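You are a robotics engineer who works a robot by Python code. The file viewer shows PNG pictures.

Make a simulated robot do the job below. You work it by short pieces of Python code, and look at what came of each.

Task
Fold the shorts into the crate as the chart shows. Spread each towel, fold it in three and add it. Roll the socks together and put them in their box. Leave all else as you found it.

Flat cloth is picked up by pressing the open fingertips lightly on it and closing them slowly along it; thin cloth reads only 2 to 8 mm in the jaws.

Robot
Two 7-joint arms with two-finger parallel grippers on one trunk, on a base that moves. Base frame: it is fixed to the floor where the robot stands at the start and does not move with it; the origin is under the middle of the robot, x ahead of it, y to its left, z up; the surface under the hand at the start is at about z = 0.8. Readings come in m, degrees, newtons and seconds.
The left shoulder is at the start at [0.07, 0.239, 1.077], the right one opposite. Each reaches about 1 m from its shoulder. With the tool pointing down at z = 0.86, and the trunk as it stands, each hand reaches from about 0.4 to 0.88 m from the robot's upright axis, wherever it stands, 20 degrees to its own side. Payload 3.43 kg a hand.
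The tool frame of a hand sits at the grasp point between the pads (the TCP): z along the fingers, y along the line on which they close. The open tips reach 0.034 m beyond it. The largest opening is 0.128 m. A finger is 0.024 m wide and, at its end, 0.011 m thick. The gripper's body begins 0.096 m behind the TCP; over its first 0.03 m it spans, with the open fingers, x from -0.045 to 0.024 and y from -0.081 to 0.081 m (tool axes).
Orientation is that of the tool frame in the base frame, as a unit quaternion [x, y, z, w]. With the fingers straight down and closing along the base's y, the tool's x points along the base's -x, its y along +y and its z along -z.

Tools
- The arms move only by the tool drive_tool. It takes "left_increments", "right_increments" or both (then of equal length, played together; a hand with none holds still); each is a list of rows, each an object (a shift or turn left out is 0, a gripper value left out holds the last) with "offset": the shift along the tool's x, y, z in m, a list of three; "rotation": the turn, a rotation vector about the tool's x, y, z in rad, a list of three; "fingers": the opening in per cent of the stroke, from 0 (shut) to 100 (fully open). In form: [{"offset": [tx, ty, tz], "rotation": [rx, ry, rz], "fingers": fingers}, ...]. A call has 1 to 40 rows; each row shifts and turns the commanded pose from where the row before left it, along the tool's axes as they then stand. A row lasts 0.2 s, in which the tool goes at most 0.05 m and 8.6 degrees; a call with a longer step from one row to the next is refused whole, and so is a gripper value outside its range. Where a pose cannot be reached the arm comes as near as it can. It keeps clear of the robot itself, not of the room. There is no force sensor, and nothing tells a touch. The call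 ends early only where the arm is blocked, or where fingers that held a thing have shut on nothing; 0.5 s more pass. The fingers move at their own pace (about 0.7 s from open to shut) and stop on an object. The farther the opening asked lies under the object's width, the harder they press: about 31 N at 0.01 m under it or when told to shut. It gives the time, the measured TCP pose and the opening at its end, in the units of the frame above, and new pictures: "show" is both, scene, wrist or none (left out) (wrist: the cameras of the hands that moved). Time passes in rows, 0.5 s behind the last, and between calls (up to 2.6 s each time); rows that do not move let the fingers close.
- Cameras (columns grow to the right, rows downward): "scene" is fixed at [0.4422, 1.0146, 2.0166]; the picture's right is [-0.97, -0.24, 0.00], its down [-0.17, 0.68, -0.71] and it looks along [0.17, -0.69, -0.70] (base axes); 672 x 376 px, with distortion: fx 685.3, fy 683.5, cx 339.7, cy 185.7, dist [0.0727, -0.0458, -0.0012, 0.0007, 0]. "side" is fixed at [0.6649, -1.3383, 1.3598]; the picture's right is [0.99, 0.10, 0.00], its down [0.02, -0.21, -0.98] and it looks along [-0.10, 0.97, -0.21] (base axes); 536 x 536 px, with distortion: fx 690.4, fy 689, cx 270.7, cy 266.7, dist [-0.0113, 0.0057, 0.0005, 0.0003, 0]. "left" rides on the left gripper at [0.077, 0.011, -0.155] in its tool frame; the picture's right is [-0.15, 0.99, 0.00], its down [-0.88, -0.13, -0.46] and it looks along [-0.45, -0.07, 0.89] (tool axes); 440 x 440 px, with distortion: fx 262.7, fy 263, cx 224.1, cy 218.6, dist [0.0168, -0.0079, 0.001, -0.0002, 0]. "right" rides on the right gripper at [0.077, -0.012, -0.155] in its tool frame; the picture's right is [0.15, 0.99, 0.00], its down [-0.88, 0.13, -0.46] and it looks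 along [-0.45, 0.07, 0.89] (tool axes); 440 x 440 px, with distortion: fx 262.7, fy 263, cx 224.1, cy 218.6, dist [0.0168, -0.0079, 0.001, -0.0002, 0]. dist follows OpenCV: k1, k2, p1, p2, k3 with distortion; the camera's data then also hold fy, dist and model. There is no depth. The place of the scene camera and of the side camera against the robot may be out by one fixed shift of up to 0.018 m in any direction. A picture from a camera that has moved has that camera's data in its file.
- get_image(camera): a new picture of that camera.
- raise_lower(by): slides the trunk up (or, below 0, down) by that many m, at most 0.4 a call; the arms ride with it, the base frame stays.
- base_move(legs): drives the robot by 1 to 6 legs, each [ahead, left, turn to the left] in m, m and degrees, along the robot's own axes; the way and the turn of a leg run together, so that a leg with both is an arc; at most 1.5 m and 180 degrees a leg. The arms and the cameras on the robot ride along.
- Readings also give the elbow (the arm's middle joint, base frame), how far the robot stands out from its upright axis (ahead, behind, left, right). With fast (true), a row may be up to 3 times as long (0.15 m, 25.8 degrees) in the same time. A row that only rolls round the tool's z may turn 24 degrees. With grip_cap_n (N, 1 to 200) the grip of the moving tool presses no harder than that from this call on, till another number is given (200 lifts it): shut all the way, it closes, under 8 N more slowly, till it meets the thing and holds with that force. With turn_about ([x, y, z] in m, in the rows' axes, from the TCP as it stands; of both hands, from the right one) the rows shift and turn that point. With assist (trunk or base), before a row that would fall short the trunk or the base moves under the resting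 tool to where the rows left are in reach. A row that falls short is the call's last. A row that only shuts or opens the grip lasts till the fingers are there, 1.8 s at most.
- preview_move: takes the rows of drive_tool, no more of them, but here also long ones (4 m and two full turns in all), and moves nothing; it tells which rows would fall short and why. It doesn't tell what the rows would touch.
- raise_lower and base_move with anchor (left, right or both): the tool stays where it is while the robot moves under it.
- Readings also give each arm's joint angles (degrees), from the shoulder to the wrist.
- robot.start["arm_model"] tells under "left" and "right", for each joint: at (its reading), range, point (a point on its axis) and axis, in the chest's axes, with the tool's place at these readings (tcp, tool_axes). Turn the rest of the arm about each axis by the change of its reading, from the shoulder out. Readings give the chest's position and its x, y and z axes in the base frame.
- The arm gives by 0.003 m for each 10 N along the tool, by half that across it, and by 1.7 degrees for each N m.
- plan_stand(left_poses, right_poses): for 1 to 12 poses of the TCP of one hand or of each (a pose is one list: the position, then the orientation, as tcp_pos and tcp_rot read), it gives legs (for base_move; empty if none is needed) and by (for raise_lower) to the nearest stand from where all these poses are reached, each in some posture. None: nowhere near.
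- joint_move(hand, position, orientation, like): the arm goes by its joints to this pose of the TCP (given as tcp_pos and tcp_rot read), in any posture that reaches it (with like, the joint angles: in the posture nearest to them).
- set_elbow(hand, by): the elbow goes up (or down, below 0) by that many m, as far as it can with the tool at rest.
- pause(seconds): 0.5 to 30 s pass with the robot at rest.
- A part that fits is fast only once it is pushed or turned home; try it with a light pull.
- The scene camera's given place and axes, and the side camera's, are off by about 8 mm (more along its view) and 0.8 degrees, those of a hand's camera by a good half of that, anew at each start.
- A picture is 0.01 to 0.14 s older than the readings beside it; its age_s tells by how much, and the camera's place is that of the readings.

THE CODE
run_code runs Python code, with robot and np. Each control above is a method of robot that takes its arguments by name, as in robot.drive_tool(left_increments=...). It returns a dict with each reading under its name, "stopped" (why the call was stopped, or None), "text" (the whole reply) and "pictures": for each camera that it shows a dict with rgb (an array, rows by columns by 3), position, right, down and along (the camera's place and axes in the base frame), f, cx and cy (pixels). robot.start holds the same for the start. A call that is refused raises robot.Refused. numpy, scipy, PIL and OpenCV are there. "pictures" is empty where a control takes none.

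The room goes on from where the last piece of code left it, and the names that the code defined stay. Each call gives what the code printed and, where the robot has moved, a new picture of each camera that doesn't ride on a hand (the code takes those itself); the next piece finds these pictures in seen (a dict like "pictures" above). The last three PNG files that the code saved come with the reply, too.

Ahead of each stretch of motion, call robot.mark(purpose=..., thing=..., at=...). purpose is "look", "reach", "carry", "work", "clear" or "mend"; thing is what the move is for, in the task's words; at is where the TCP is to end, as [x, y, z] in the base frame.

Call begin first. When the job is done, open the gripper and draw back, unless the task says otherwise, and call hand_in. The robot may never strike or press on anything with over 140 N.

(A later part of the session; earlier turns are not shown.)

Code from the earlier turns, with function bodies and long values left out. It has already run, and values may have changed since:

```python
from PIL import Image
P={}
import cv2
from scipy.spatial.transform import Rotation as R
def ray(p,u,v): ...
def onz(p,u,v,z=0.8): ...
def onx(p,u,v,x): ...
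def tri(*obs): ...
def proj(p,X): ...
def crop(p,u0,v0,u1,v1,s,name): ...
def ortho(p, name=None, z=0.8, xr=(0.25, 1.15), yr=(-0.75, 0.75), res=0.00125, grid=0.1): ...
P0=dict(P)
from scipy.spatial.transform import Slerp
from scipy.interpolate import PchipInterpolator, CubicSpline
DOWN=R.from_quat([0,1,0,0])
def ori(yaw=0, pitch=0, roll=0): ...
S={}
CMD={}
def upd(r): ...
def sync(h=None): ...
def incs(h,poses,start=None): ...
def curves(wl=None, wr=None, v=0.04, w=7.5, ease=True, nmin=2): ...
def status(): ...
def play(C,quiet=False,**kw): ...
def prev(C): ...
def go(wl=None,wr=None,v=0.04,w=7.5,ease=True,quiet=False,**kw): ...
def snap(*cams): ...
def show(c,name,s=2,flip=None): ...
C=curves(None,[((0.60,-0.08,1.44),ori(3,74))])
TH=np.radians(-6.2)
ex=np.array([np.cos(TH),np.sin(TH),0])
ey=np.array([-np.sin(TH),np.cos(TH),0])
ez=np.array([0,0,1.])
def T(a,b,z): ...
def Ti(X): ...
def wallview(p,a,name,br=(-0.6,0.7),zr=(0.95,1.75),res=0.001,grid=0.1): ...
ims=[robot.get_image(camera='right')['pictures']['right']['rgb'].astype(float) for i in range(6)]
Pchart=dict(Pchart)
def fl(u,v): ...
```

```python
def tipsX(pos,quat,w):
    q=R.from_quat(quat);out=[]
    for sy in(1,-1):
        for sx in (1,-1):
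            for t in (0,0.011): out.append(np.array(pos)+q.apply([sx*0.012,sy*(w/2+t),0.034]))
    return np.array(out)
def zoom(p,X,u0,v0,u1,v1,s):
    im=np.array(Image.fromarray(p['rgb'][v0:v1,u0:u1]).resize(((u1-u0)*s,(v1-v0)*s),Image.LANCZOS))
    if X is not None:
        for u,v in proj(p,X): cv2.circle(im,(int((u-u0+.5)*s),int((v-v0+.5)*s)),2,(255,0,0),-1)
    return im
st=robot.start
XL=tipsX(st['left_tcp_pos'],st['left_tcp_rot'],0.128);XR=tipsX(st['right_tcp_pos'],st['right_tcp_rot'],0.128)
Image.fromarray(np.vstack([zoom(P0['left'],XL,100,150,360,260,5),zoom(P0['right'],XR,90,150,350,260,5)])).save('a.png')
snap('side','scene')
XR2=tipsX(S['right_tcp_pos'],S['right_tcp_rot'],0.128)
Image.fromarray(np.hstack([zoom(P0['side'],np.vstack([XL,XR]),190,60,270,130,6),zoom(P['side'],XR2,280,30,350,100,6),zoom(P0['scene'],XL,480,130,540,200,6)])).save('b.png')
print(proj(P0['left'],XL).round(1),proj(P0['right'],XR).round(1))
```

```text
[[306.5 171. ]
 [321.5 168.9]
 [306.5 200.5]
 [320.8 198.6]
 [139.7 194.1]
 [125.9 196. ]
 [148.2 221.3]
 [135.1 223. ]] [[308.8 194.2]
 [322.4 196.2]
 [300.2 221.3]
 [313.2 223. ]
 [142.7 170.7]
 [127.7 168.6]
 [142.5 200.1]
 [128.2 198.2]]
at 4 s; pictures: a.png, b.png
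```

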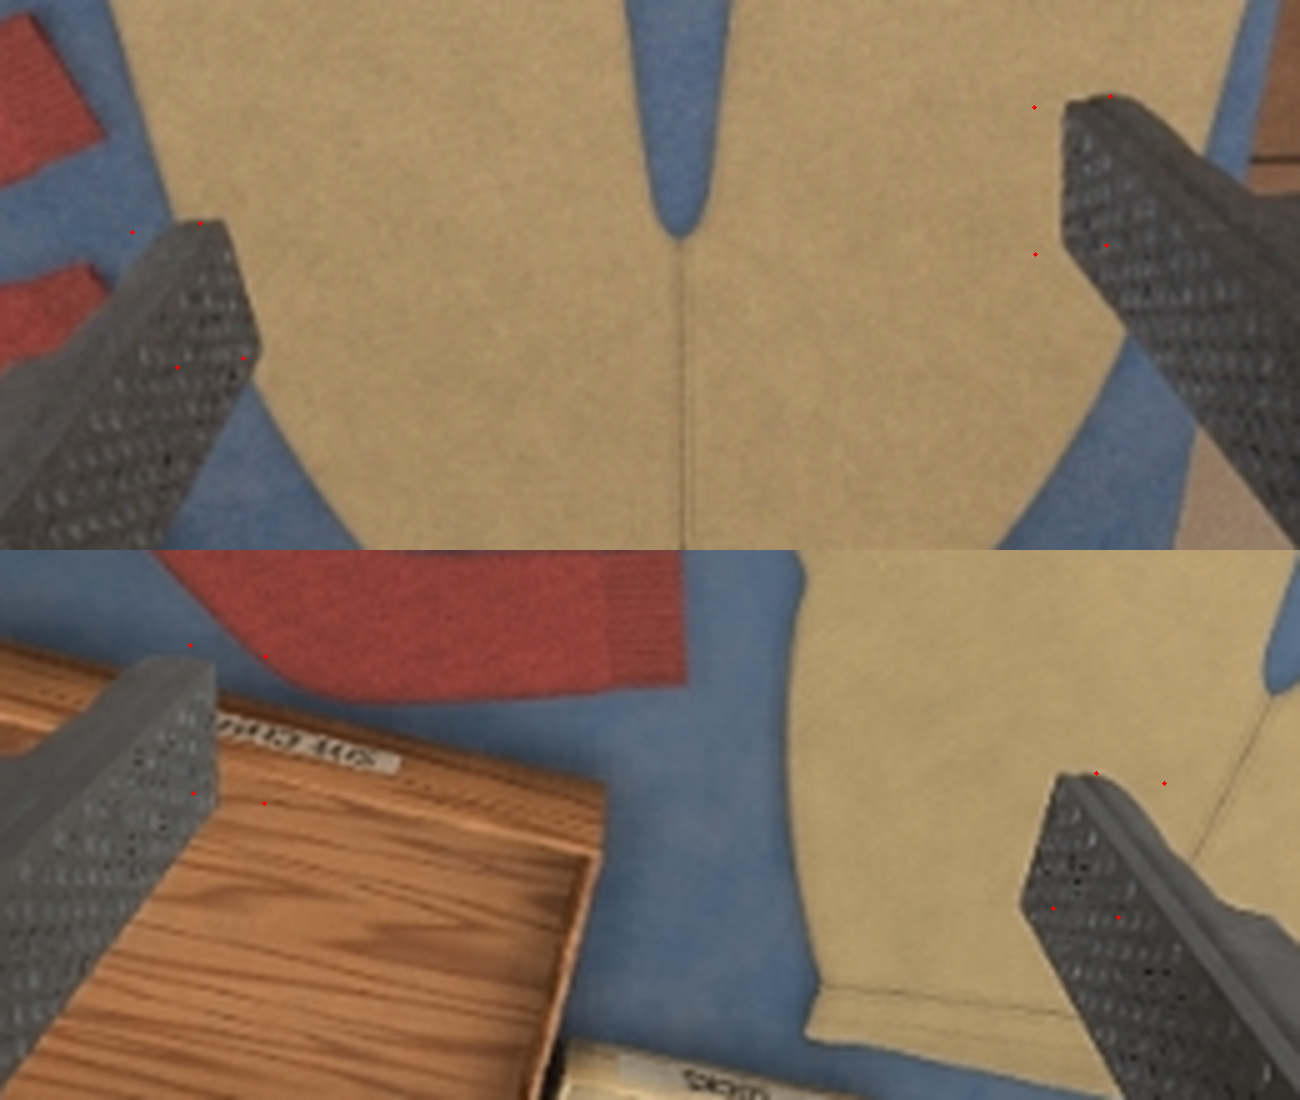

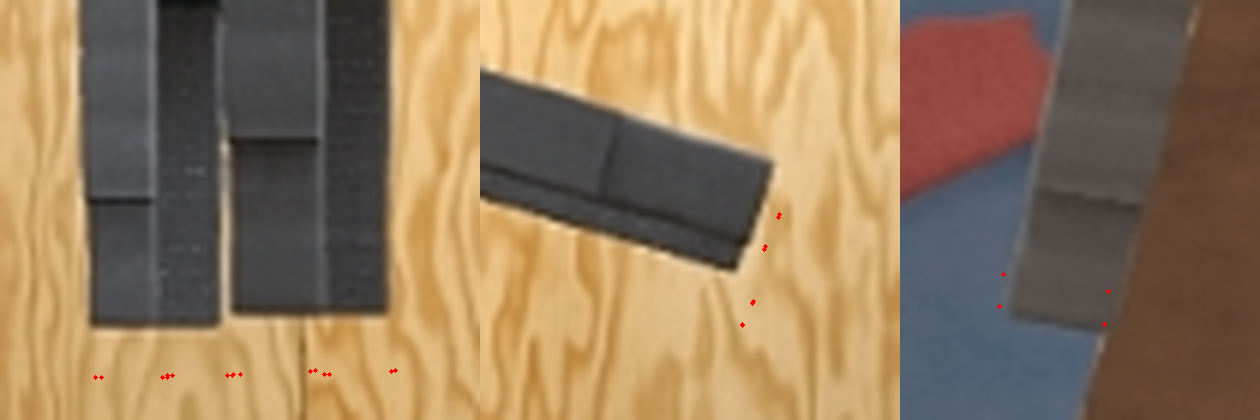

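```python
from scipy.optimize import least_squares
def h2(u,v): return ((u+.5)/2-.5,(v+.5)/2-.5)
def cz(u,v,u0,v0,s): return (u0+(u+.5)/s-.5,v0+(v+.5)/s-.5)
OBS=[]  # (camname, picture, point name or known xyz, uv)
def add(cam,p,d,f=h2):
    for k,uv in d.items(): OBS.append((cam,p,k,f(*uv)))
add('left',P0['left'],dict(hRO=(237,274),hRI=(445,268),hLI=(497,265),hLO=(709,261),cr=(473,396),wR=(361,554),wL=(586,551),ju=(473,521),s1a=(212,306),s1b=(241,356),s2a=(235,406),tFL=(725,227)))
add('right',P0['right'],dict(hRO=(526,156),hRI=(729,217),hLI=(779,233),cr=(690,357),wR=(503,494),s1a=(483,182),s1b=(486,246),s2a=(453,298),s2b=(454,353),t1a=(206,49),t1b=(178,79),t2a=(202,181),t2b=(177,205),cFR=(120,351),cFL=(420,422),bFL=(535,538),bFR=(408,508)))
add('scene',P0['scene'],dict(hRO=(956,487),hRI=(896,689),hLI=(880,746),cr=(708,662),wR=(531,452),wL=(362,728),ju=(507,598),s1a=(930,452),s1b=(863,453),s2a=(807,420),s2b=(741,420),t2a=(920,263),t2b=(899,244),cFR=(790,151),cFL=(695,333),bFL=(473,458),bFR=(550,336),tealBR=(382,368)))
add('side',P0['side'],dict(hRO=(197,391),hRI=(232,348),hLI=(242,338),hLO=(265,306),cr=(314,349),wL=(438,328),ju=(413,355),s1a=(209,402),s1b=(251,402),s2a=(287,408.5),s2b=(329,409.5),t1a=(108,497),t1b=(123,508),t2a=(200,506),t2b=(217,520),cFR=(343,480),cFL=(367.5,371.5),bFL=(463,360.5),tFL=(254,306)),lambda u,v:(u,v))
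add('right',Pchart,dict(tealBR=(230,1266)),fl)
for X,uv in [(XL[0],(1066,103)),(XL[2],(1064,243)),(XL[4],(222,220)),(XL[6],(262,352))]: OBS.append(('left',P0['left'],X,cz(*uv,100,150,5)))
for X,uv in [(XR[0],(1060,225)),(XR[2],(1021,359)),(XR[4],(214,113)),(XR[6],(218,253))]: OBS.append(('right',P0['right'],X,cz(*uv,90,150,5)))
for X,uv in [(XL[4],(90,326)),(XL[6],(157,326)),(XL[2],(220,326)),(XR[4],(233,314)),(XR[6],(325,314)),(XR[2],(387,314))]: OBS.append(('side',P0['side'],X,cz(*uv,190,60,6)))
for X,uv in [(XR2[6],(294,162)),(XR2[4],(266,243)),(XR2[0],(255,271))]: OBS.append(('side',P0['side'],X,cz(*uv,280,30,6)))
for X,uv in [(XL[2],(109,316)),(XL[0],(210,332))]: OBS.append(('scene',P0['scene'],X,cz(*uv,480,130,6)))
CAMS=['left','right','scene','side'];COR={c:np.zeros(6) for c in CAMS}
def corr(p,c6):
    M=np.stack([p['right'],p['down'],p['along']],1);U,_,Vt=np.linalg.svd(M);M=U@Vt
    q=dict(p);q['position']=np.array(p['position'])+M@c6[:3];M2=M@R.from_rotvec(c6[3:]).as_matrix()
    q['right'],q['down'],q['along']=M2.T;return q
FLAT=set('hRO hRI hLI hLO cr wR wL ju s1a s1b s2a s2b t1a t1b t2a t2b'.split())
def BA(zprior=None,verbose=True):
    names=sorted({o[2] for o in OBS if isinstance(o[2],str)})
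    X0=np.array([tri(*[(o[1],*o[3]) for o in OBS if isinstance(o[2],str) and o[2]==n])[0] for n in names])
    def res(x):
        c={k:x[6*i:6*i+6] for i,k in enumerate(CAMS)};zf=x[24];X=dict(zip(names,x[25:].reshape(-1,3)));r=[]
        for cam,p,k,uv in OBS: r+=list((proj(corr(p,c[cam]),X[k] if isinstance(k,str) else k)[0]-uv)/0.7)
        for k in CAMS:
            sp,sr=(0.003,0.005) if k in('left','right') else (0.012,0.01)
            r+=list(c[k][:3]/sp)+list(c[k][3:]/sr)
        r+=[(X[n][2]-zf)/0.0015 for n in names if n in FLAT]
        if zprior: r.append((zf-zprior)/0.001)
        return np.array(r)
    s=least_squares(res,np.r_[np.zeros(24),0.8,X0.ravel()],loss='soft_l1',x_scale=0.01)
    for i,k in enumerate(CAMS): COR[k]=s.x[6*i:6*i+6];print(k,(COR[k][:3]*1000).round(1),np.degrees(COR[k][3:]).round(2))
    print('flat z',s.x[24],'rms',np.sqrt(np.mean((s.fun[:2*len(OBS)]*.7)**2)))
    X=dict(zip(names,s.x[25:].reshape(-1,3)))
    if verbose:
        for n in names: print(n,X[n].round(4),Ti(X[n]))
    for o,e in zip(OBS,s.fun[:2*len(OBS)].reshape(-1,2)*.7):
        if np.abs(e).max()>1.5: print('big',o[0],o[2],e.round(1))
    return X
PT=BA()
RAW={}
def snap(*cams):
    for c in cams or ('scene','side','left','right'):
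        RAW[c]=robot.get_image(camera=c)['pictures'][c];P[c]=corr(RAW[c],COR[c])
def top(p,name=None,z=0.803,ar=(0.3,1.2),br=(-0.55,0.7),res=0.001,grid=0.1,pts=None):
    xs=np.arange(ar[1],ar[0],-res);ys=np.arange(br[1],br[0],-res);Y,X=np.meshgrid(ys,xs)
    W=X.reshape(-1,1)*ex+Y.reshape(-1,1)*ey+z*ez
    uv=proj(p,W).astype(np.float32)
    im=cv2.remap(np.ascontiguousarray(p['rgb']),uv[:,0].reshape(X.shape),uv[:,1].reshape(X.shape),cv2.INTER_CUBIC)
    if grid:
        ov=im.copy();G=[]
        for x in np.arange(np.ceil(ar[0]/grid-1e-6)*grid,ar[1],grid):
            r=int(round((ar[1]-x)/res));cv2.line(ov,(0,r),(im.shape[1],r),(255,255,255),1);G.append(('%.2f'%x,(2,r-2)))
        for y in np.arange(np.ceil(br[0]/grid-1e-6)*grid,br[1],grid):
            c=int(round((br[1]-y)/res));cv2.line(ov,(c,0),(c,im.shape[0]),(255,255,255),1);G.append(('%.2f'%y,(c+2,12)))
        im=cv2.addWeighted(im,0.75,ov,0.25,0)
        for t,o in G: cv2.putText(im,t,o,0,0.4,(255,255,0),1)
    for a,b in pts or []: cv2.circle(im,(int((br[1]-b)/res),int((ar[1]-a)/res)),3,(255,0,0),-1)
    if name: Image.fromarray(im).save(name)
    return im
top(corr(P0['scene'],COR['scene']),'a.png');top(corr(P0['left'],COR['left']),'b.png');top(corr(P0['right'],COR['right']),'c.png')
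```

```text
left [-3.6  1.2  1.7] [ 0.16 -0.05 -0.2 ]
right [5.1 0.3 1.7] [0.26 0.3  0.53]
scene [ 9.2 -9.9 10.7] [ 0.04 -0.46  0.21]
side [-4.4  6.   1. ] [-0.46  0.3  -0.01]
flat z 0.8039745708469405 rms 0.47608066159586654
bFL [0.9251 0.0483 0.8481] [0.9144 0.148  0.8481]
bFR [ 0.8997 -0.1629  0.8506] [ 0.9121 -0.0648  0.8506]
cFL [ 0.7184 -0.1626  0.8974] [ 0.7317 -0.0841  0.8974]
cFR [ 0.6739 -0.5453  0.8993] [ 0.7288 -0.4693  0.8993]
cr [0.6096 0.2199 0.802 ] [0.5823 0.2845 0.802 ]
hLI [0.4269 0.275  0.8036] [0.3947 0.3195 0.8036]
hLO [0.4595 0.5536 0.8051] [0.3971 0.5999 0.8051]
hRI [0.4182 0.205  0.802 ] [0.3936 0.249  0.802 ]
hRO [ 0.3871 -0.0729  0.8062] [ 0.3927 -0.0307  0.8062]
ju [0.8384 0.193  0.8036] [0.8126 0.2824 0.8036]
s1a [ 0.422  -0.1209  0.8058] [ 0.4326 -0.0746  0.8058]
s1b [ 0.4985 -0.1044  0.8034] [ 0.5069 -0.0499  0.8034]
s2a [ 0.5716 -0.1376  0.8066] [ 0.5832 -0.075   0.8066]
s2b [ 0.6499 -0.124   0.8032] [ 0.6595 -0.0531  0.8032]
t1a [ 0.3342 -0.4569  0.8015] [ 0.3816 -0.4181  0.8015]
t1b [ 0.3672 -0.4885  0.8044] [ 0.4178 -0.446   0.8044]
t2a [ 0.4734 -0.4693  0.8029] [ 0.5213 -0.4154  0.8029]
t2b [ 0.5043 -0.5021  0.8036] [ 0.5556 -0.4447  0.8036]
tFL [0.4225 0.5729 0.8004] [0.3582 0.6152 0.8004]
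tealBR [0.9405 0.1699 1.1096] [0.9167 0.2705 1.1096]
wL [0.9226 0.379  0.8092] [0.8763 0.4764 0.8092]
wR [ 0.8787 -0.0114  0.8044] [0.8748 0.0836 0.8044]
big left [0.39365563 0.28731498 1.34714437] [-0.2  1.6]
at 4 s; pictures: a.png, b.png, c.png
```

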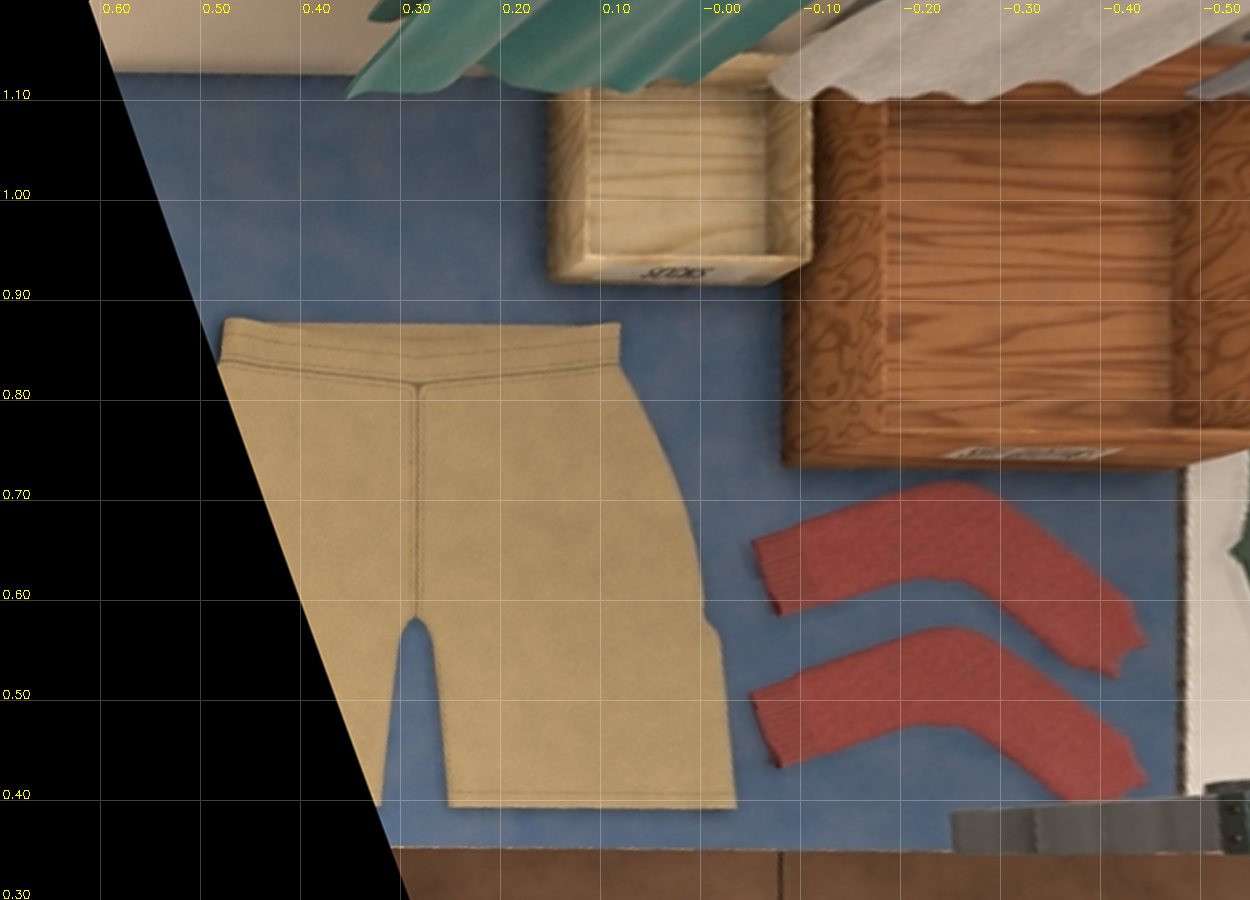

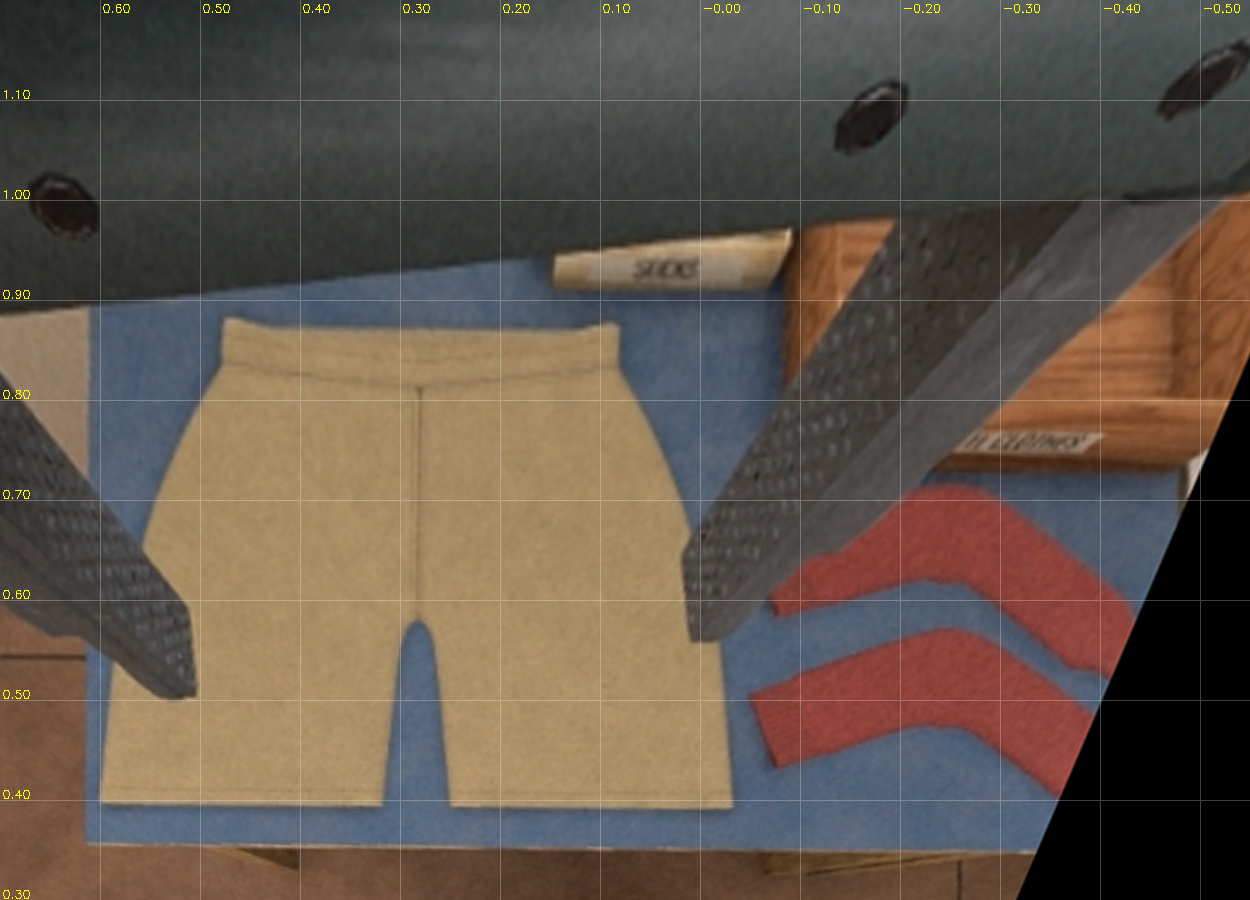

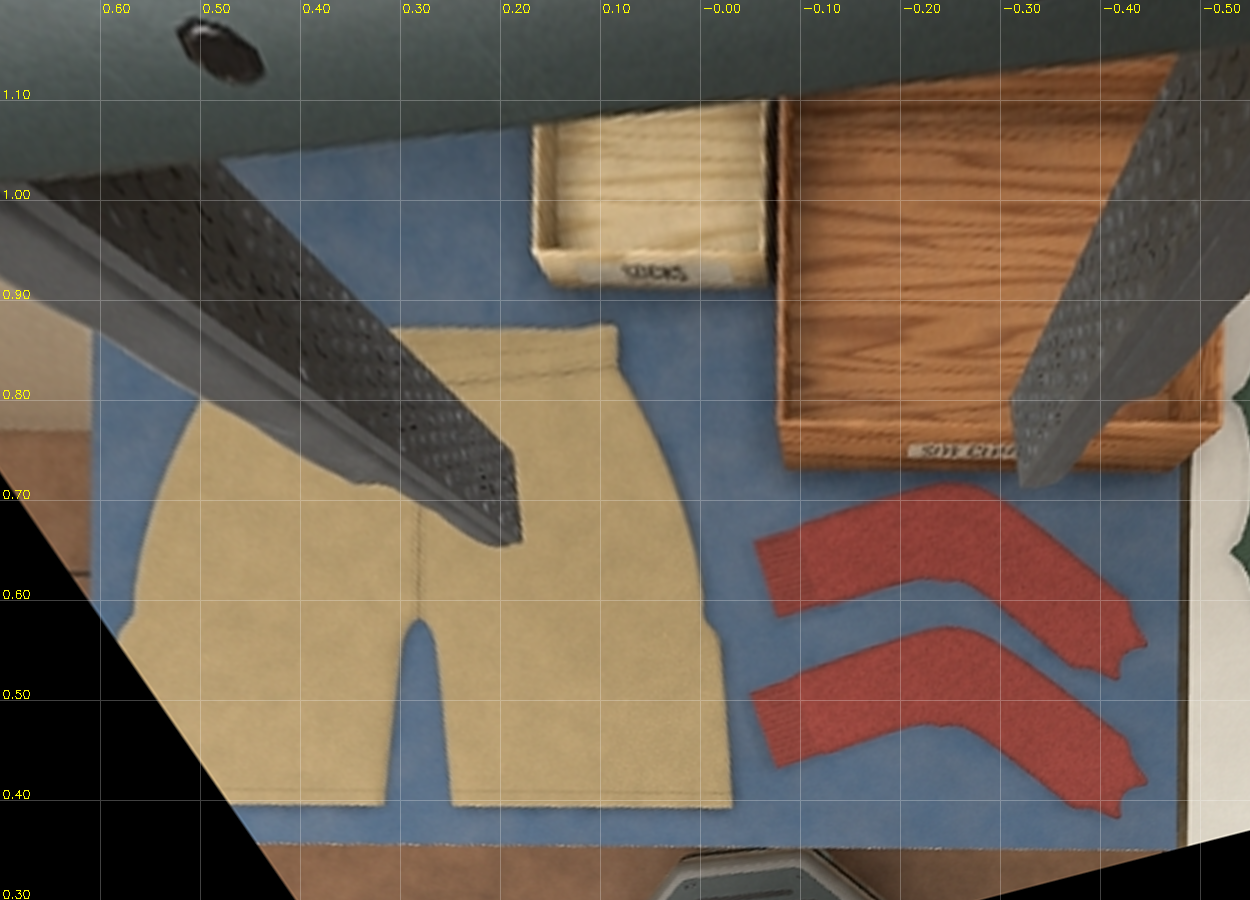

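```python
AM=robot.start['arm_model']
def rotm(ax,t):
    K=np.array([[0,-ax[2],ax[1]],[ax[2],0,-ax[0]],[-ax[1],ax[0],0]]);return np.eye(3)+np.sin(t)*K+(1-np.cos(t))*K@K
AMn={h:dict(at=np.radians(m['at']),pt=np.array(m['point']),ax=np.array(m['axis'])/np.linalg.norm(m['axis'],axis=1)[:,None],tcp=np.array(m['tcp']),Rt=R.from_matrix(np.array(m['tool_axes']).T).as_matrix(),rg=np.radians(m['range'])) for h,m in AM.items()}
def fk(h,q):
    m=AMn[h];Rm=np.eye(3);t=np.zeros(3);pts=[];axs=[]
    for i in range(7):
        pts.append(Rm@m['pt'][i]+t);axs.append(Rm@m['ax'][i])
        Q=rotm(m['ax'][i],q[i]-m['at'][i]);t=t+Rm@(m['pt'][i]-Q@m['pt'][i]);Rm=Rm@Q
    return Rm@m['tcp']+t,Rm@m['Rt'],np.array(pts),np.array(axs)
def chest(st):  # stand: (a,b,heading rel. table,chest z)
    return T(st[0],st[1],st[3]),R.from_euler('z',np.radians(st[2])+TH).as_matrix()
def ik(h,st,p,q,q0,it=60):
    c,Rc=chest(st);pd=Rc.T@(np.array(p)-c);Rd=Rc.T@q.as_matrix();x=np.array(q0,float);rg=AMn[h]['rg']
    for k in range(it):
        tp,Rt,pts,axs=fk(h,x);e=np.r_[pd-tp,0.3*R.from_matrix(Rd@Rt.T).as_rotvec()]
        if np.linalg.norm(e)<3e-4: break
        J=np.vstack([np.cross(axs,tp-pts).T,0.3*axs.T])
        lock=np.zeros(7,bool)
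        for _ in range(2):
            Jl=J*(~lock);dx=Jl.T@np.linalg.solve(Jl@Jl.T+1e-4*np.eye(6),e)
            lock|=((x<=rg[:,0]+1e-3)&(dx<0))|((x>=rg[:,1]-1e-3)&(dx>0))
        x=np.clip(x+dx*min(1,0.3/(np.abs(dx).max()+1e-9)),rg[:,0],rg[:,1])
    tp,Rt,pts,axs=fk(h,x)
    return x,np.linalg.norm(e),dict(sh=Rc@pts[1]+c,el=Rc@pts[3]+c,wr=Rc@pts[5]+c,tcp=Rc@tp+c)
def segd(a,b,c,d):
    s=np.linspace(0,1,12)[:,None];A=a+s*(b-a);B=c+s*(d-c);return np.linalg.norm(A[:,None]-B[None],axis=2).min()
def clear(L,Rr):
    sg=lambda K:[(K['sh'],K['el'],0.065),(K['el'],K['wr'],0.05),(K['wr'],K['wr']+0.55*(K['tcp']-K['wr']),0.07),(K['wr'],K['tcp'],0.025)]
    return min(segd(a,b,c,d)-r-s for a,b,r in sg(L) for c,d,s in sg(Rr))
for h in AM:
    tp,Rt,pts,axs=fk(h,np.radians(S[h+'_joint angles']));print(h,tp+np.array(S['chest position']),S[h+'_tcp_pos'],np.linalg.norm(pts[3]-pts[1]),np.linalg.norm(pts[5]-pts[3]),np.linalg.norm(tp-pts[5]))
def O(yaw=0,pitch=0,roll=0): return ori(yaw+np.degrees(TH),pitch,roll)
def rotA(deg): return R.from_rotvec(ex*np.radians(deg))
def rotB(deg): return R.from_rotvec(ey*np.radians(deg))
def tip2tcp(tip,q): return np.array(tip)-q.apply([0,0,0.034])
def simulate(st,C,q0=None,every=1,pr=True):
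    q={h:np.radians(S[h+'_joint angles']) for h in('left','right')} if q0 is None else dict(q0);N=len(next(iter(C.values())));worst=0;cm=9
    for i in range(N):
        K={};msg=''
        for h in('left','right'):
            p,o=(C[h][i][:2] if h in C else CMD[h][:2])
            q[h],e,K[h]=ik(h,st,p,o,q[h]);worst=max(worst,e);msg+=' %s e%.3f %s el%s'%(h[0],e,np.degrees(q[h]).round().astype(int),Ti(K[h]['el']).round(2))
        c=clear(K['left'],K['right']);cm=min(cm,c)
        if pr and (i%every==0 or i==N-1): print(i,msg,'clr %.3f'%c)
    return q,worst,cm
```

```text
left [0.37685366 0.22306067 1.38443484] [0.3818, 0.2237, 1.3817] 0.4297371092552695 0.33816453027938115 0.2360036016387283
right [ 0.5933804  -0.08062124  1.44419937] [0.5986, -0.0806, 1.4407] 0.4296413818397986 0.3381583025317461 0.23600339140683896
at 4 s; pictures: none, as the robot has not moved
```

```python
for uv in [(565,213),(200,225),(305,180),(400,168),(200,110),(455,70)]: print(uv,Ti(onz(corr(P0['left'],COR['left']),*h2(*uv),0.0)),Ti(onz(corr(P0['left'],COR['left']),*h2(*uv),0.25)))
ZT=0.800;BC=0.283
def sl(q0,q1,s): return Slerp([0,1],R.concatenate([q0,q1]))(float(np.clip(s,0,1)))
def fold1(N=14,yawL=-90,pL0=15,pL1=-15,yawR=60,pR0=25,pR1=55):
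    C={'left':[],'right':[]}
    for s in np.linspace(0,1,N):
        th=np.pi*s
        qL=O(yawL,pL0+(pL1-pL0)*s);qR=O(yawR,pR0+(pR1-pR0)*s)
        C['left'].append((tip2tcp(T(0.43,BC+0.30*np.cos(th),ZT+0.003+0.27*np.sin(th)+0.02*s),qL),qL,0))
        C['right'].append((tip2tcp(T(0.84,BC+0.175*np.cos(th),ZT+0.003+0.155*np.sin(th)+0.02*s),qR),qR,0))
    return C
def appr(C,n=8):
    A={}
    for h in C:
        p1,q1,_=C[h][0];p0,q0,_=CMD[h]
        A[h]=[(p0+(p1-p0)*s,sl(q0,q1,s),0) for s in np.linspace(0,1,n)[1:]]
    return A
import itertools,time
t0=time.time();res=[]
C=fold1(9)
for a,b,hd,z in itertools.product([0.05,0.1],[0.08,0.16,0.24],[-10,0,12],[1.1,1.25]):
    st=(a,b,hd,z);q,_,_=simulate(st,appr(C,5),pr=False);q,w,c=simulate(st,C,q,pr=False);res.append((st,round(w,3),round(c,3)))
for r_ in sorted(res,key=lambda r:(r[1]>0.002,-r[2]))[:20]: print(r_)
print(time.time()-t0)
```

```text
(565, 213) [0.3929 0.5633 0.    ] [0.3742 0.5145 0.25  ]
(200, 225) [ 0.3873 -0.4255  0.    ] [ 0.3695 -0.3134  0.25  ]
(305, 180) [ 0.2882 -0.1226  0.    ] [ 0.2866 -0.0598  0.25  ]
(400, 168) [0.2693 0.1286 0.    ] [0.2707 0.1506 0.25  ]
(200, 110) [ 0.1243 -0.3578  0.    ] [ 0.1493 -0.2567  0.25  ]
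(455, 70) [0.0654 0.2781 0.    ] [0.1    0.2758 0.25  ]
((0.1, 0.08, -10, 1.25), np.float64(0.274), np.float64(0.188))
((0.1, 0.16, -10, 1.25), np.float64(0.305), np.float64(0.188))
((0.05, 0.08, -10, 1.1), np.float64(0.261), np.float64(0.073))
((0.1, 0.08, -10, 1.1), np.float64(0.258), np.float64(0.067))
((0.1, 0.08, 0, 1.25), np.float64(0.186), np.float64(0.067))
((0.05, 0.08, 0, 1.1), np.float64(0.245), np.float64(0.055))
((0.05, 0.08, 0, 1.25), np.float64(0.177), np.float64(0.053))
((0.1, 0.08, 12, 1.25), np.float64(0.161), np.float64(0.053))
((0.05, 0.08, 12, 1.25), np.float64(0.164), np.float64(0.051))
((0.05, 0.24, 12, 1.1), np.float64(0.201), np.float64(0.048))
((0.1, 0.08, 0, 1.1), np.float64(0.246), np.float64(0.046))
((0.1, 0.24, 12, 1.1), np.float64(0.223), np.float64(0.043))
((0.05, 0.16, 12, 1.1), np.float64(0.235), np.float64(0.032))
((0.05, 0.08, 12, 1.1), np.float64(0.283), np.float64(0.03))
((0.05, 0.08, -10, 1.25), np.float64(0.363), np.float64(0.028))
((0.1, 0.08, 12, 1.1), np.float64(0.246), np.float64(0.028))
((0.1, 0.16, 12, 1.1), np.float64(0.226), np.float64(0.023))
((0.1, 0.16, 12, 1.25), np.float64(0.114), np.float64(0.018))
((0.1, 0.16, 0, 1.25), np.float64(0.149), np.float64(0.012))
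((0.1, 0.24, 0, 1.1), np.float64(0.192), np.float64(0.011))
6.397707462310791
at 4 s; pictures: none, as the robot has not moved
```

```python
st=(0.1,0.2,0,1.15)
q,_,_=simulate(st,appr(C,6));print();q,w,c=simulate(st,C,q)
```

```text
0  l e0.000 [ 170   35 -113  125  -24   81 -121] el[0.24 0.66 1.51] r e0.000 [ 147   43 -106  130 -107   62 -103] el[ 0.36 -0.31  1.42] clr 0.191
1  l e0.000 [ 161   49 -116  142  -39   73 -135] el[0.28 0.74 1.44] r e0.000 [ 134   31 -110  125 -114   54 -103] el[ 0.45 -0.24  1.41] clr 0.213
2  l e0.038 [ 159   61 -138  144  -55   69 -167] el[0.27 0.8  1.36] r e0.000 [ 121   18 -115  111 -112   45 -113] el[ 0.53 -0.14  1.36] clr 0.223
3  l e0.057 [  25   47   10  144  -72  115 -172] el[0.32 0.76 0.9 ] r e0.000 [ 109    3 -119   87  -94   37 -140] el[ 0.58 -0.03  1.28] clr 0.233
4  l e0.193 [  18   47    4  144  -82  115 -172] el[0.29 0.75 0.89] r e0.057 [  91  -12 -115   50  -78   46 -172] el[0.58 0.08 1.15] clr 0.244

0  l e0.193 [  18   47    4  144  -82  115 -172] el[0.29 0.75 0.89] r e0.057 [  91  -12 -115   50  -78   46 -172] el[0.58 0.08 1.15] clr 0.244
1  l e0.140 [  56   61  -28  144  -65  115 -172] el[0.37 0.81 1.05] r e0.039 [  95   -7 -110   57  -80   47 -172] el[0.59 0.04 1.17] clr 0.253
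2  l e0.045 [  72   55  -34  144  -58  115 -172] el[0.42 0.78 1.1 ] r e0.004 [  92    1  -96   67  -90   53 -172] el[ 0.6  -0.01  1.17] clr 0.245
3  l e0.000 [  87   40  -44  143  -54  113 -159] el[0.51 0.7  1.16] r e0.001 [  94   10  -94   76  -90   52 -172] el[ 0.59 -0.08  1.18] clr 0.244
4  l e0.000 [  96   19  -55  134  -58  111 -147] el[0.58 0.56 1.22] r e0.004 [  95   20  -95   86  -90   47 -172] el[ 0.58 -0.16  1.19] clr 0.215
5  l e0.000 [  98    2  -64  123  -66  110 -144] el[0.59 0.43 1.22] r e0.037 [ 105   29 -112   93  -84   31 -172] el[ 0.55 -0.22  1.24] clr 0.159
6  l e0.000 [  95  -11  -74  110  -75  109 -146] el[0.58 0.33 1.2 ] r e0.047 [ 108   36 -123   97  -87   19 -172] el[ 0.52 -0.27  1.24] clr 0.080
7  l e0.000 [  89  -20  -84   98  -84  106 -151] el[0.56 0.26 1.15] r e0.063 [ 102   41 -123   98  -96   12 -172] el[ 0.51 -0.3   1.2 ] clr 0.021
8  l e0.008 [  70  -23  -86   91 -102  115 -156] el[0.53 0.24 1.02] r e0.000 [ 105   29 -147   90 -114  -17 -146] el[ 0.55 -0.23  1.22] clr 0.003
at 4 s; pictures: none, as the robot has not moved
```

```python
res=[]
C=fold1(9,yawL=90,pL0=-15,pL1=15,yawR=-120,pR0=-25,pR1=-50)
for a,b,hd,z in itertools.product([0.03,0.09],[0.08,0.16,0.24],[-10,0,12],[1.1,1.25,1.35]):
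    st=(a,b,hd,z);q,_,_=simulate(st,appr(C,7),pr=False);q,w,c=simulate(st,C,q,pr=False);res.append((st,round(float(w),3),round(float(c),3)))
for r_ in sorted(res,key=lambda r:(max(r[1],0.002),-r[2]))[:15]: print(r_)
st=sorted(res,key=lambda r:(max(r[1],0.002),-r[2]))[0][0]
q,_,_=simulate(st,appr(C,7));print();q,w,c=simulate(st,C,q)
```

```text
((0.09, 0.08, 12, 1.1), 0.0, 0.024)
((0.09, 0.16, 0, 1.1), 0.006, 0.016)
((0.09, 0.24, -10, 1.1), 0.02, -0.006)
((0.09, 0.16, 0, 1.25), 0.024, 0.016)
((0.09, 0.16, 12, 1.25), 0.026, 0.022)
((0.09, 0.24, 0, 1.25), 0.03, 0.004)
((0.09, 0.08, 12, 1.25), 0.041, 0.05)
((0.03, 0.16, 0, 1.1), 0.044, 0.021)
((0.09, 0.16, 0, 1.35), 0.052, 0.023)
((0.09, 0.24, -10, 1.25), 0.054, -0.028)
((0.09, 0.24, 0, 1.1), 0.055, 0.017)
((0.03, 0.24, -10, 1.1), 0.056, -0.018)
((0.09, 0.24, -10, 1.35), 0.06, -0.041)
((0.03, 0.16, 12, 1.1), 0.061, 0.042)
((0.03, 0.24, 0, 1.1), 0.064, 0.024)
0  l e0.000 [ 170   35 -120  109  -23   96 -112] el[0.14 0.56 1.46] r e0.000 [ 156   28 -107  118  -96   86  -66] el[ 0.41 -0.28  1.45] clr 0.131
1  l e0.000 [ 168   43 -130  121  -30   86 -103] el[0.13 0.61 1.42] r e0.000 [ 145   16 -109  110  -92   85  -40] el[ 0.47 -0.18  1.44] clr 0.116
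2  l e0.000 [ 166   50 -142  127  -40   78  -93] el[0.13 0.66 1.37] r e0.000 [ 132    8 -110   96  -89   81  -21] el[ 0.53 -0.1   1.38] clr 0.139
3  l e0.000 [ 158   61 -147  129  -54   75  -82] el[0.14 0.71 1.3 ] r e0.000 [ 119    1 -110   80  -86   74   -8] el[ 0.57 -0.04  1.3 ] clr 0.189
4  l e0.000 [ 146   72 -147  126  -67   74  -74] el[0.13 0.74 1.21] r e0.000 [ 104   -6 -109   60  -83   66   -1] el[0.59 0.02 1.2 ] clr 0.251
5  l e0.000 [ 133   76 -147  117  -73   68  -71] el[0.12 0.75 1.16] r e0.000 [  87  -21 -102   19  -76   60  -10] el[0.55 0.12 1.08] clr 0.296

0  l e0.000 [ 133   76 -147  117  -73   68  -71] el[0.12 0.75 1.16] r e0.000 [  87  -21 -102   19  -76   60  -10] el[0.55 0.12 1.08] clr 0.296
1  l e0.000 [ 145   74 -142  122  -68   79  -63] el[0.12 0.75 1.2 ] r e0.000 [  94  -11 -102   40  -78   57    2] el[0.59 0.05 1.12] clr 0.287
2  l e0.000 [ 151   63 -136  125  -58   82  -52] el[0.15 0.72 1.27] r e0.000 [ 100   -1 -102   56  -79   54    9] el[ 0.61 -0.01  1.17] clr 0.269
3  l e0.000 [ 153   48 -128  127  -48   78  -41] el[0.19 0.66 1.36] r e0.000 [ 104    9 -103   69  -81   52   13] el[ 0.62 -0.09  1.2 ] clr 0.244
4  l e0.000 [ 153   30 -120  126  -40   71  -30] el[0.25 0.55 1.44] r e0.000 [ 105   20 -103   81  -84   48   15] el[ 0.62 -0.17  1.2 ] clr 0.220
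5  l e0.000 [ 152   12 -115  122  -36   65  -21] el[0.3  0.43 1.47] r e0.000 [ 105   30 -104   91  -87   44   16] el[ 0.61 -0.24  1.2 ] clr 0.198
6  l e0.000 [ 150   -6 -112  115  -35   59  -14] el[0.34 0.3  1.46] r e0.000 [ 103   38 -106   97  -91   38   15] el[ 0.6  -0.3   1.17] clr 0.131
7  l e0.000 [ 146  -21 -114  109  -37   54   -9] el[0.37 0.2  1.42] r e0.000 [  98   44 -108  100  -97   31   14] el[ 0.58 -0.34  1.14] clr 0.063
8  l e0.000 [ 111  -23 -106  104  -70   77   17] el[0.5  0.21 1.23] r e0.000 [  92   46 -109  100 -105   23   16] el[ 0.58 -0.35  1.1 ] clr 0.024
at 4 s; pictures: none, as the robot has not moved
```

```python
def stand():
    x,y,hd=S['robot x, y, heading'];t=Ti([x,y,0]);return (float(t[0]),float(t[1]),hd-np.degrees(TH),S['chest position'][2])
def base_to(a,b,hd,**kw):
    x,y,h0=S['robot x, y, heading'];tg=T(a,b,0);turn=hd+np.degrees(TH)-h0
    d=R.from_euler('z',-(h0+turn/2),degrees=True).apply([tg[0]-x,tg[1]-y,0])
    if abs(turn)>1e-3: d=d*(np.radians(turn)/2)/np.sin(np.radians(turn)/2)
    r=robot.base_move(legs=[[float(d[0]),float(d[1]),float(turn)]],**kw);upd(r);sync()
    print('stopped',r['stopped'],'stand',np.round(stand(),3));return r
C=fold1(9,yawL=90,pL0=-25,pL1=5,yawR=-120,pR0=-25,pR1=-50)
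st=(0.09,0.09,11,1.077)
q,_,_=simulate(st,appr(C,7),pr=False);q,w,c=simulate(st,C,q,every=2)
robot.mark(purpose='reach',thing='the shorts',at=list(T(0.43,0.583,0.834)))
r=base_to(0.09,0.09,11);status()
```

```text
0  l e0.000 [ 136   81 -147  113  -63   71  -79] el[0.11 0.76 1.12] r e0.000 [  90  -19 -103   24  -75   60   -7] el[0.56 0.11 1.07] clr 0.307
2  l e0.000 [ 153   68 -136  122  -51   83  -57] el[0.14 0.74 1.23] r e0.000 [ 102   -2 -103   55  -77   55    7] el[ 0.61 -0.01  1.16] clr 0.282
4  l e0.000 [ 155   36 -122  125  -35   69  -35] el[0.23 0.6  1.4 ] r e0.000 [ 108   19 -103   81  -80   49   13] el[ 0.61 -0.16  1.2 ] clr 0.230
6  l e0.000 [ 152    1 -114  118  -31   52  -19] el[0.32 0.35 1.45] r e0.000 [ 105   38 -106   97  -87   39   12] el[ 0.59 -0.3   1.16] clr 0.152
8  l e0.000 [ 133  -23 -115  111  -54   47    6] el[0.43 0.2  1.33] r e0.000 [  94   46 -109  100 -100   24   12] el[ 0.57 -0.35  1.09] clr 0.061
stopped None stand [ 0.089  0.088 10.9    1.076]
left [0.4608, 0.3305, 1.381] err mm [0. 0. 0.] deg 0.0 w 0.128 J [167.4, 30.1, -120.2, 81.9, -28.7, 115.2, -132.3] elb [0.233, 0.519, 1.448]
right [0.7022, 0.045, 1.4405] err mm [0. 0. 0.] deg 0.0 w 0.128 J [154.8, 26.1, -103.6, 100.3, -100.9, 71.5, -104.1] elb [0.377, -0.302, 1.434]
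clock 5.8 base [0.0976, 0.0777, 4.7] chest [0.1014, 0.0772, 1.0759]
at 6 s; pictures: scene, side
```

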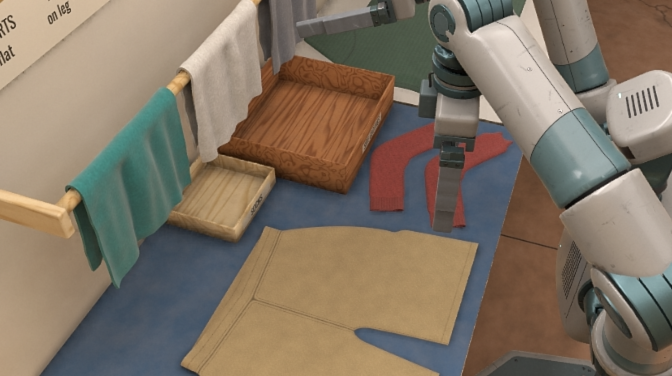

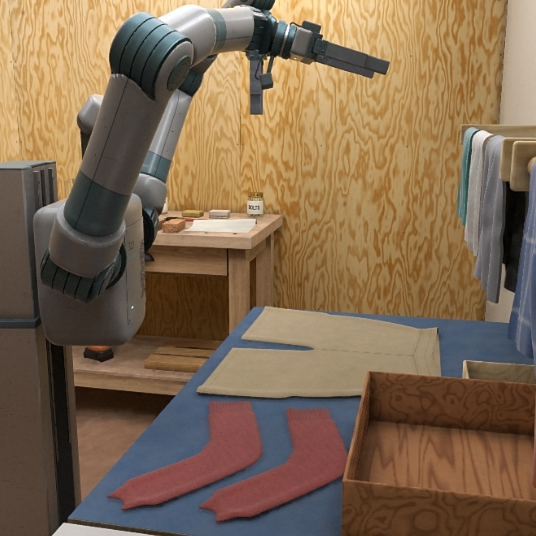

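```python
snap('right');show('right','c.png',2,flip=True)
OBSP={'chart2':RAW['right']}
def pc(w): return w/0.128*100
def TP(a,b,z,q,f=None): return (tip2tcp(T(a,b,z),q),q,f)   # waypoint by the fingertips
qL=O(90,-25);qR=O(-120,-25)
wl=[(T(0.44,0.53,1.13),sl(CMD['left'][1],qL,0.6),60),TP(0.432,0.585,0.86,qL,pc(0.05))]
wr=[(T(0.73,0.30,1.12),sl(CMD['right'][1],qR,0.65),60),TP(0.838,0.452,0.86,qR,pc(0.05))]
C=curves(wl,wr,v=0.045,w=8);prev(C)
q,w,c=simulate(stand(),C,every=4)
```

```text
20 rows: every row is in reach
0  l e0.000 [ 166   31 -121   82  -29  115 -132] el[0.18 0.55 1.45] r e0.000 [ 154   25 -104  100 -101   73 -100] el[ 0.41 -0.25  1.43] clr 0.172
4  l e0.000 [ 166   38 -129   89  -30  109 -121] el[0.17 0.59 1.42] r e0.000 [ 149   14 -106   95  -93   82  -67] el[ 0.44 -0.16  1.43] clr 0.144
8  l e0.000 [ 165   46 -137   98  -33  101 -110] el[0.15 0.64 1.37] r e0.000 [ 139    5 -106   87  -85   84  -39] el[ 0.48 -0.09  1.4 ] clr 0.145
12  l e0.000 [ 164   56 -146  107  -39   92  -99] el[0.14 0.69 1.31] r e0.000 [ 127   -1 -107   76  -79   79  -15] el[ 0.53 -0.04  1.33] clr 0.187
16  l e0.000 [ 155   72 -147  112  -51   85  -83] el[0.12 0.75 1.2 ] r e0.000 [ 110   -7 -107   57  -76   68   -1] el[0.58 0.02 1.21] clr 0.260
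19  l e0.000 [ 145   81 -147  112  -59   79  -77] el[0.1  0.76 1.13] r e0.000 [  95  -18 -103   27  -72   63   -6] el[0.56 0.1  1.11] clr 0.308
at 6 s; pictures: scene, side, c.png
```

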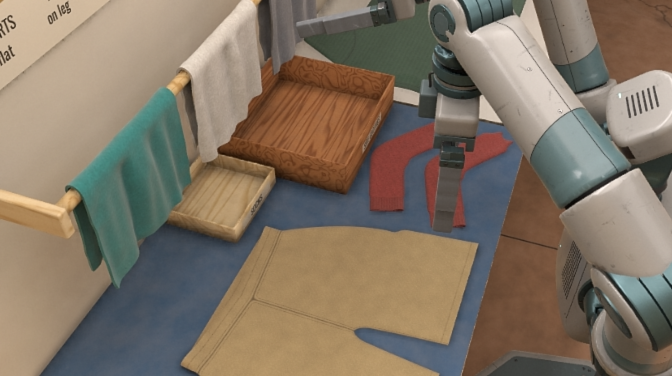

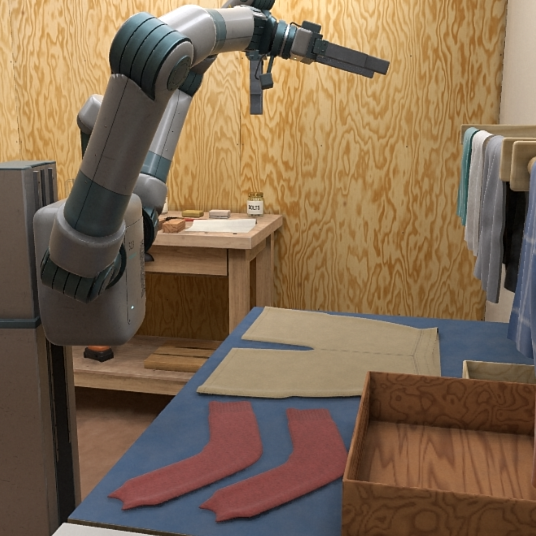

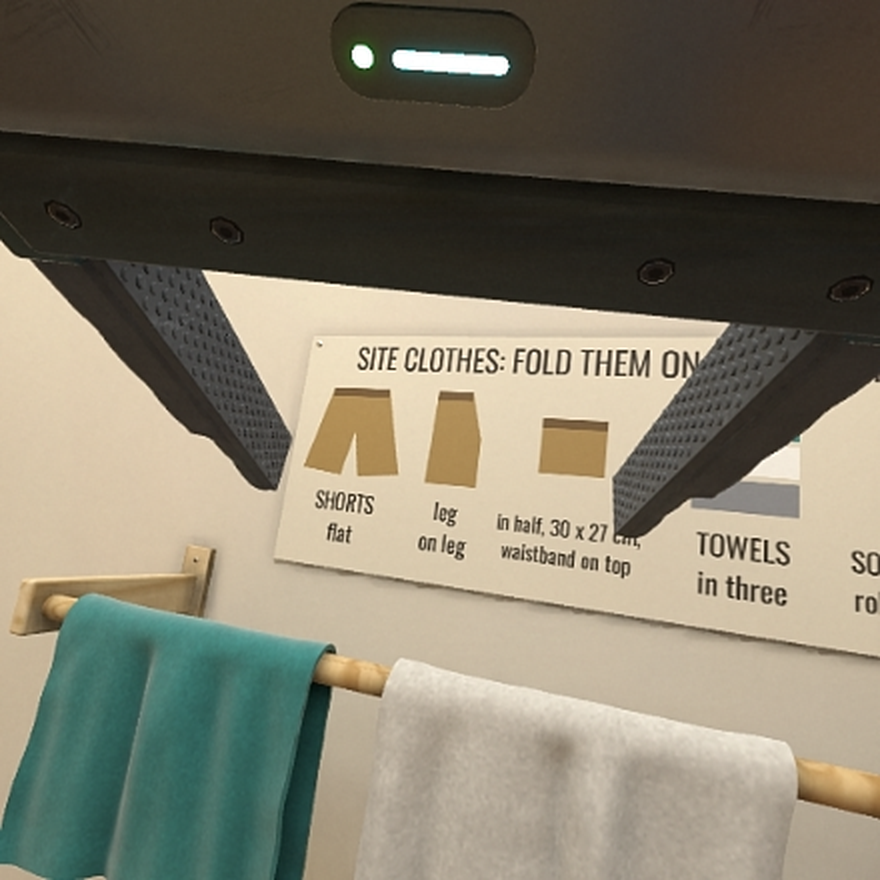

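```python
play(C)
def tips(h):
    q=R.from_quat(S[h+'_tcp_rot']);return Ti(np.array(S[h+'_tcp_pos'])+q.apply([0,0,0.034]))
def both(name='a.png',s=2,pts=None):
    ims=[]
    for c in('left','right'):
        im=np.array(Image.fromarray(P[c]['rgb']).resize((int(440*s),int(440*s)),Image.LANCZOS))
        if pts is not None:
            for u,v in proj(P[c],pts): cv2.circle(im,(int((u+.5)*s),int((v+.5)*s)),3,(255,0,0),-1)
        ims.append(im[:int(330*s)])
    Image.fromarray(np.hstack(ims)).save(name)
snap();both('a.png',pts=[PT['hLO'],PT['wL'],PT['tFL'],PT['hLI']])
print(tips('left'),tips('right'))
```

```text
left [0.4935, 0.549, 0.8916] err mm [-0.7 -0.2  0.8] deg 0.3 w 0.0515 J [124.9, 84.9, -122.0, 113.9, -62.7, 83.7, -73.7] elb [0.178, 0.749, 1.099]
right [0.8738, 0.3473, 0.8918] err mm [0.4 0.  1. ] deg 0.2 w 0.049 J [96.7, -15.2, -103.2, 32.9, -73.1, 62.4, -2.4] elb [0.578, 0.019, 1.116]
clock 11.3 base [0.0977, 0.0778, 4.7] chest [0.1025, 0.0798, 1.0756]
[0.4315 0.5848 0.8607] [0.8383 0.452  0.8609]
at 11 s; pictures: scene, side, a.png
```

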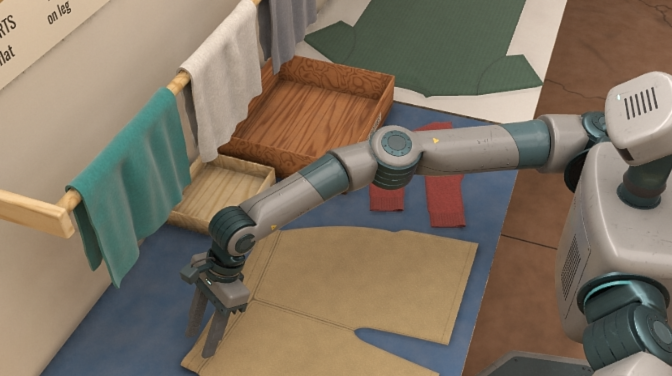

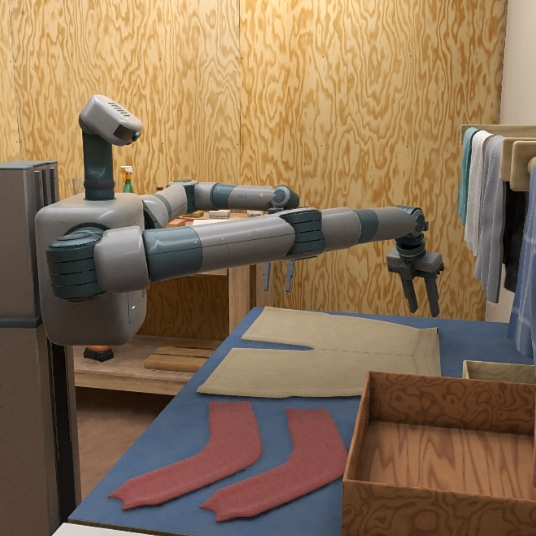

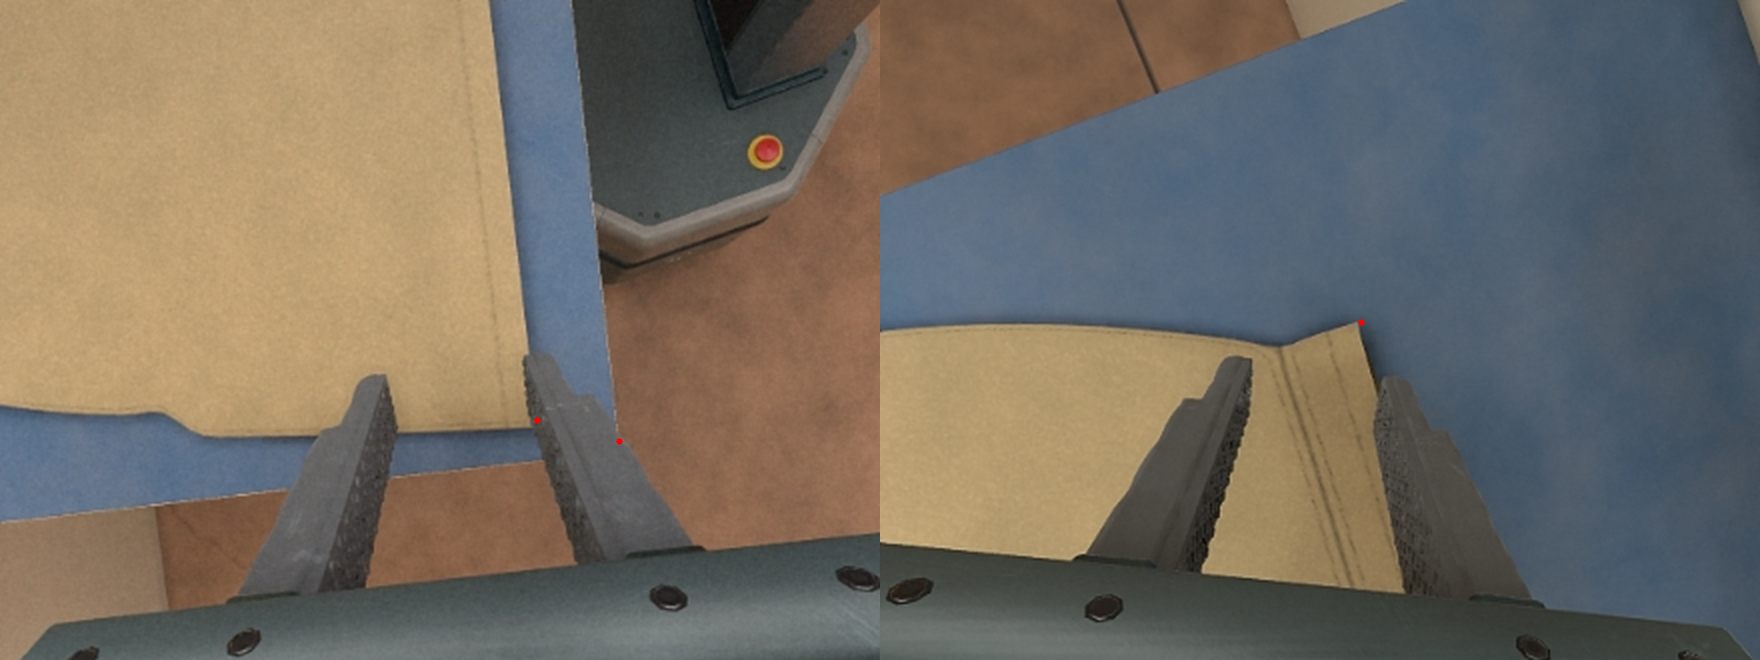

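```python
def err(h): return ((np.array(S[h+'_tcp_pos'])-CMD[h][0])*1000).round(1)
gL=(0.432,0.577);gR=(0.846,0.465)
go([TP(*gL,0.811,qL)],[TP(*gR,0.811,qR)],v=0.02,quiet=True);print(0.811,err('left'),err('right'))
zl=zr=0.811
for k in range(4):
    dl=err('left')[2]<2.0;dr=err('right')[2]<2.0
    if not(dl or dr): break
    zl-=0.003*dl;zr-=0.003*dr
    play({'left':[TP(*gL,zl,qL)],'right':[TP(*gR,zr,qR)]},quiet=True);print(round(zl,4),round(zr,4),err('left'),err('right'),tips('left'),tips('right'))
snap();both('a.png')
```

```text
0.811 [-0.6 -0.8  0.8] [1.5 1.1 0.8]
0.808 0.808 [-0.8 -0.4  1.5] [1.4 1.  1.5] [0.4312 0.5765 0.8095] [0.8474 0.4661 0.8095]
0.805 0.805 [-0.8 -0.7  3. ] [1.3 0.8 2.6] [0.4312 0.5762 0.808 ] [0.8474 0.4659 0.8076]
at 15 s; pictures: scene, side, a.png
```

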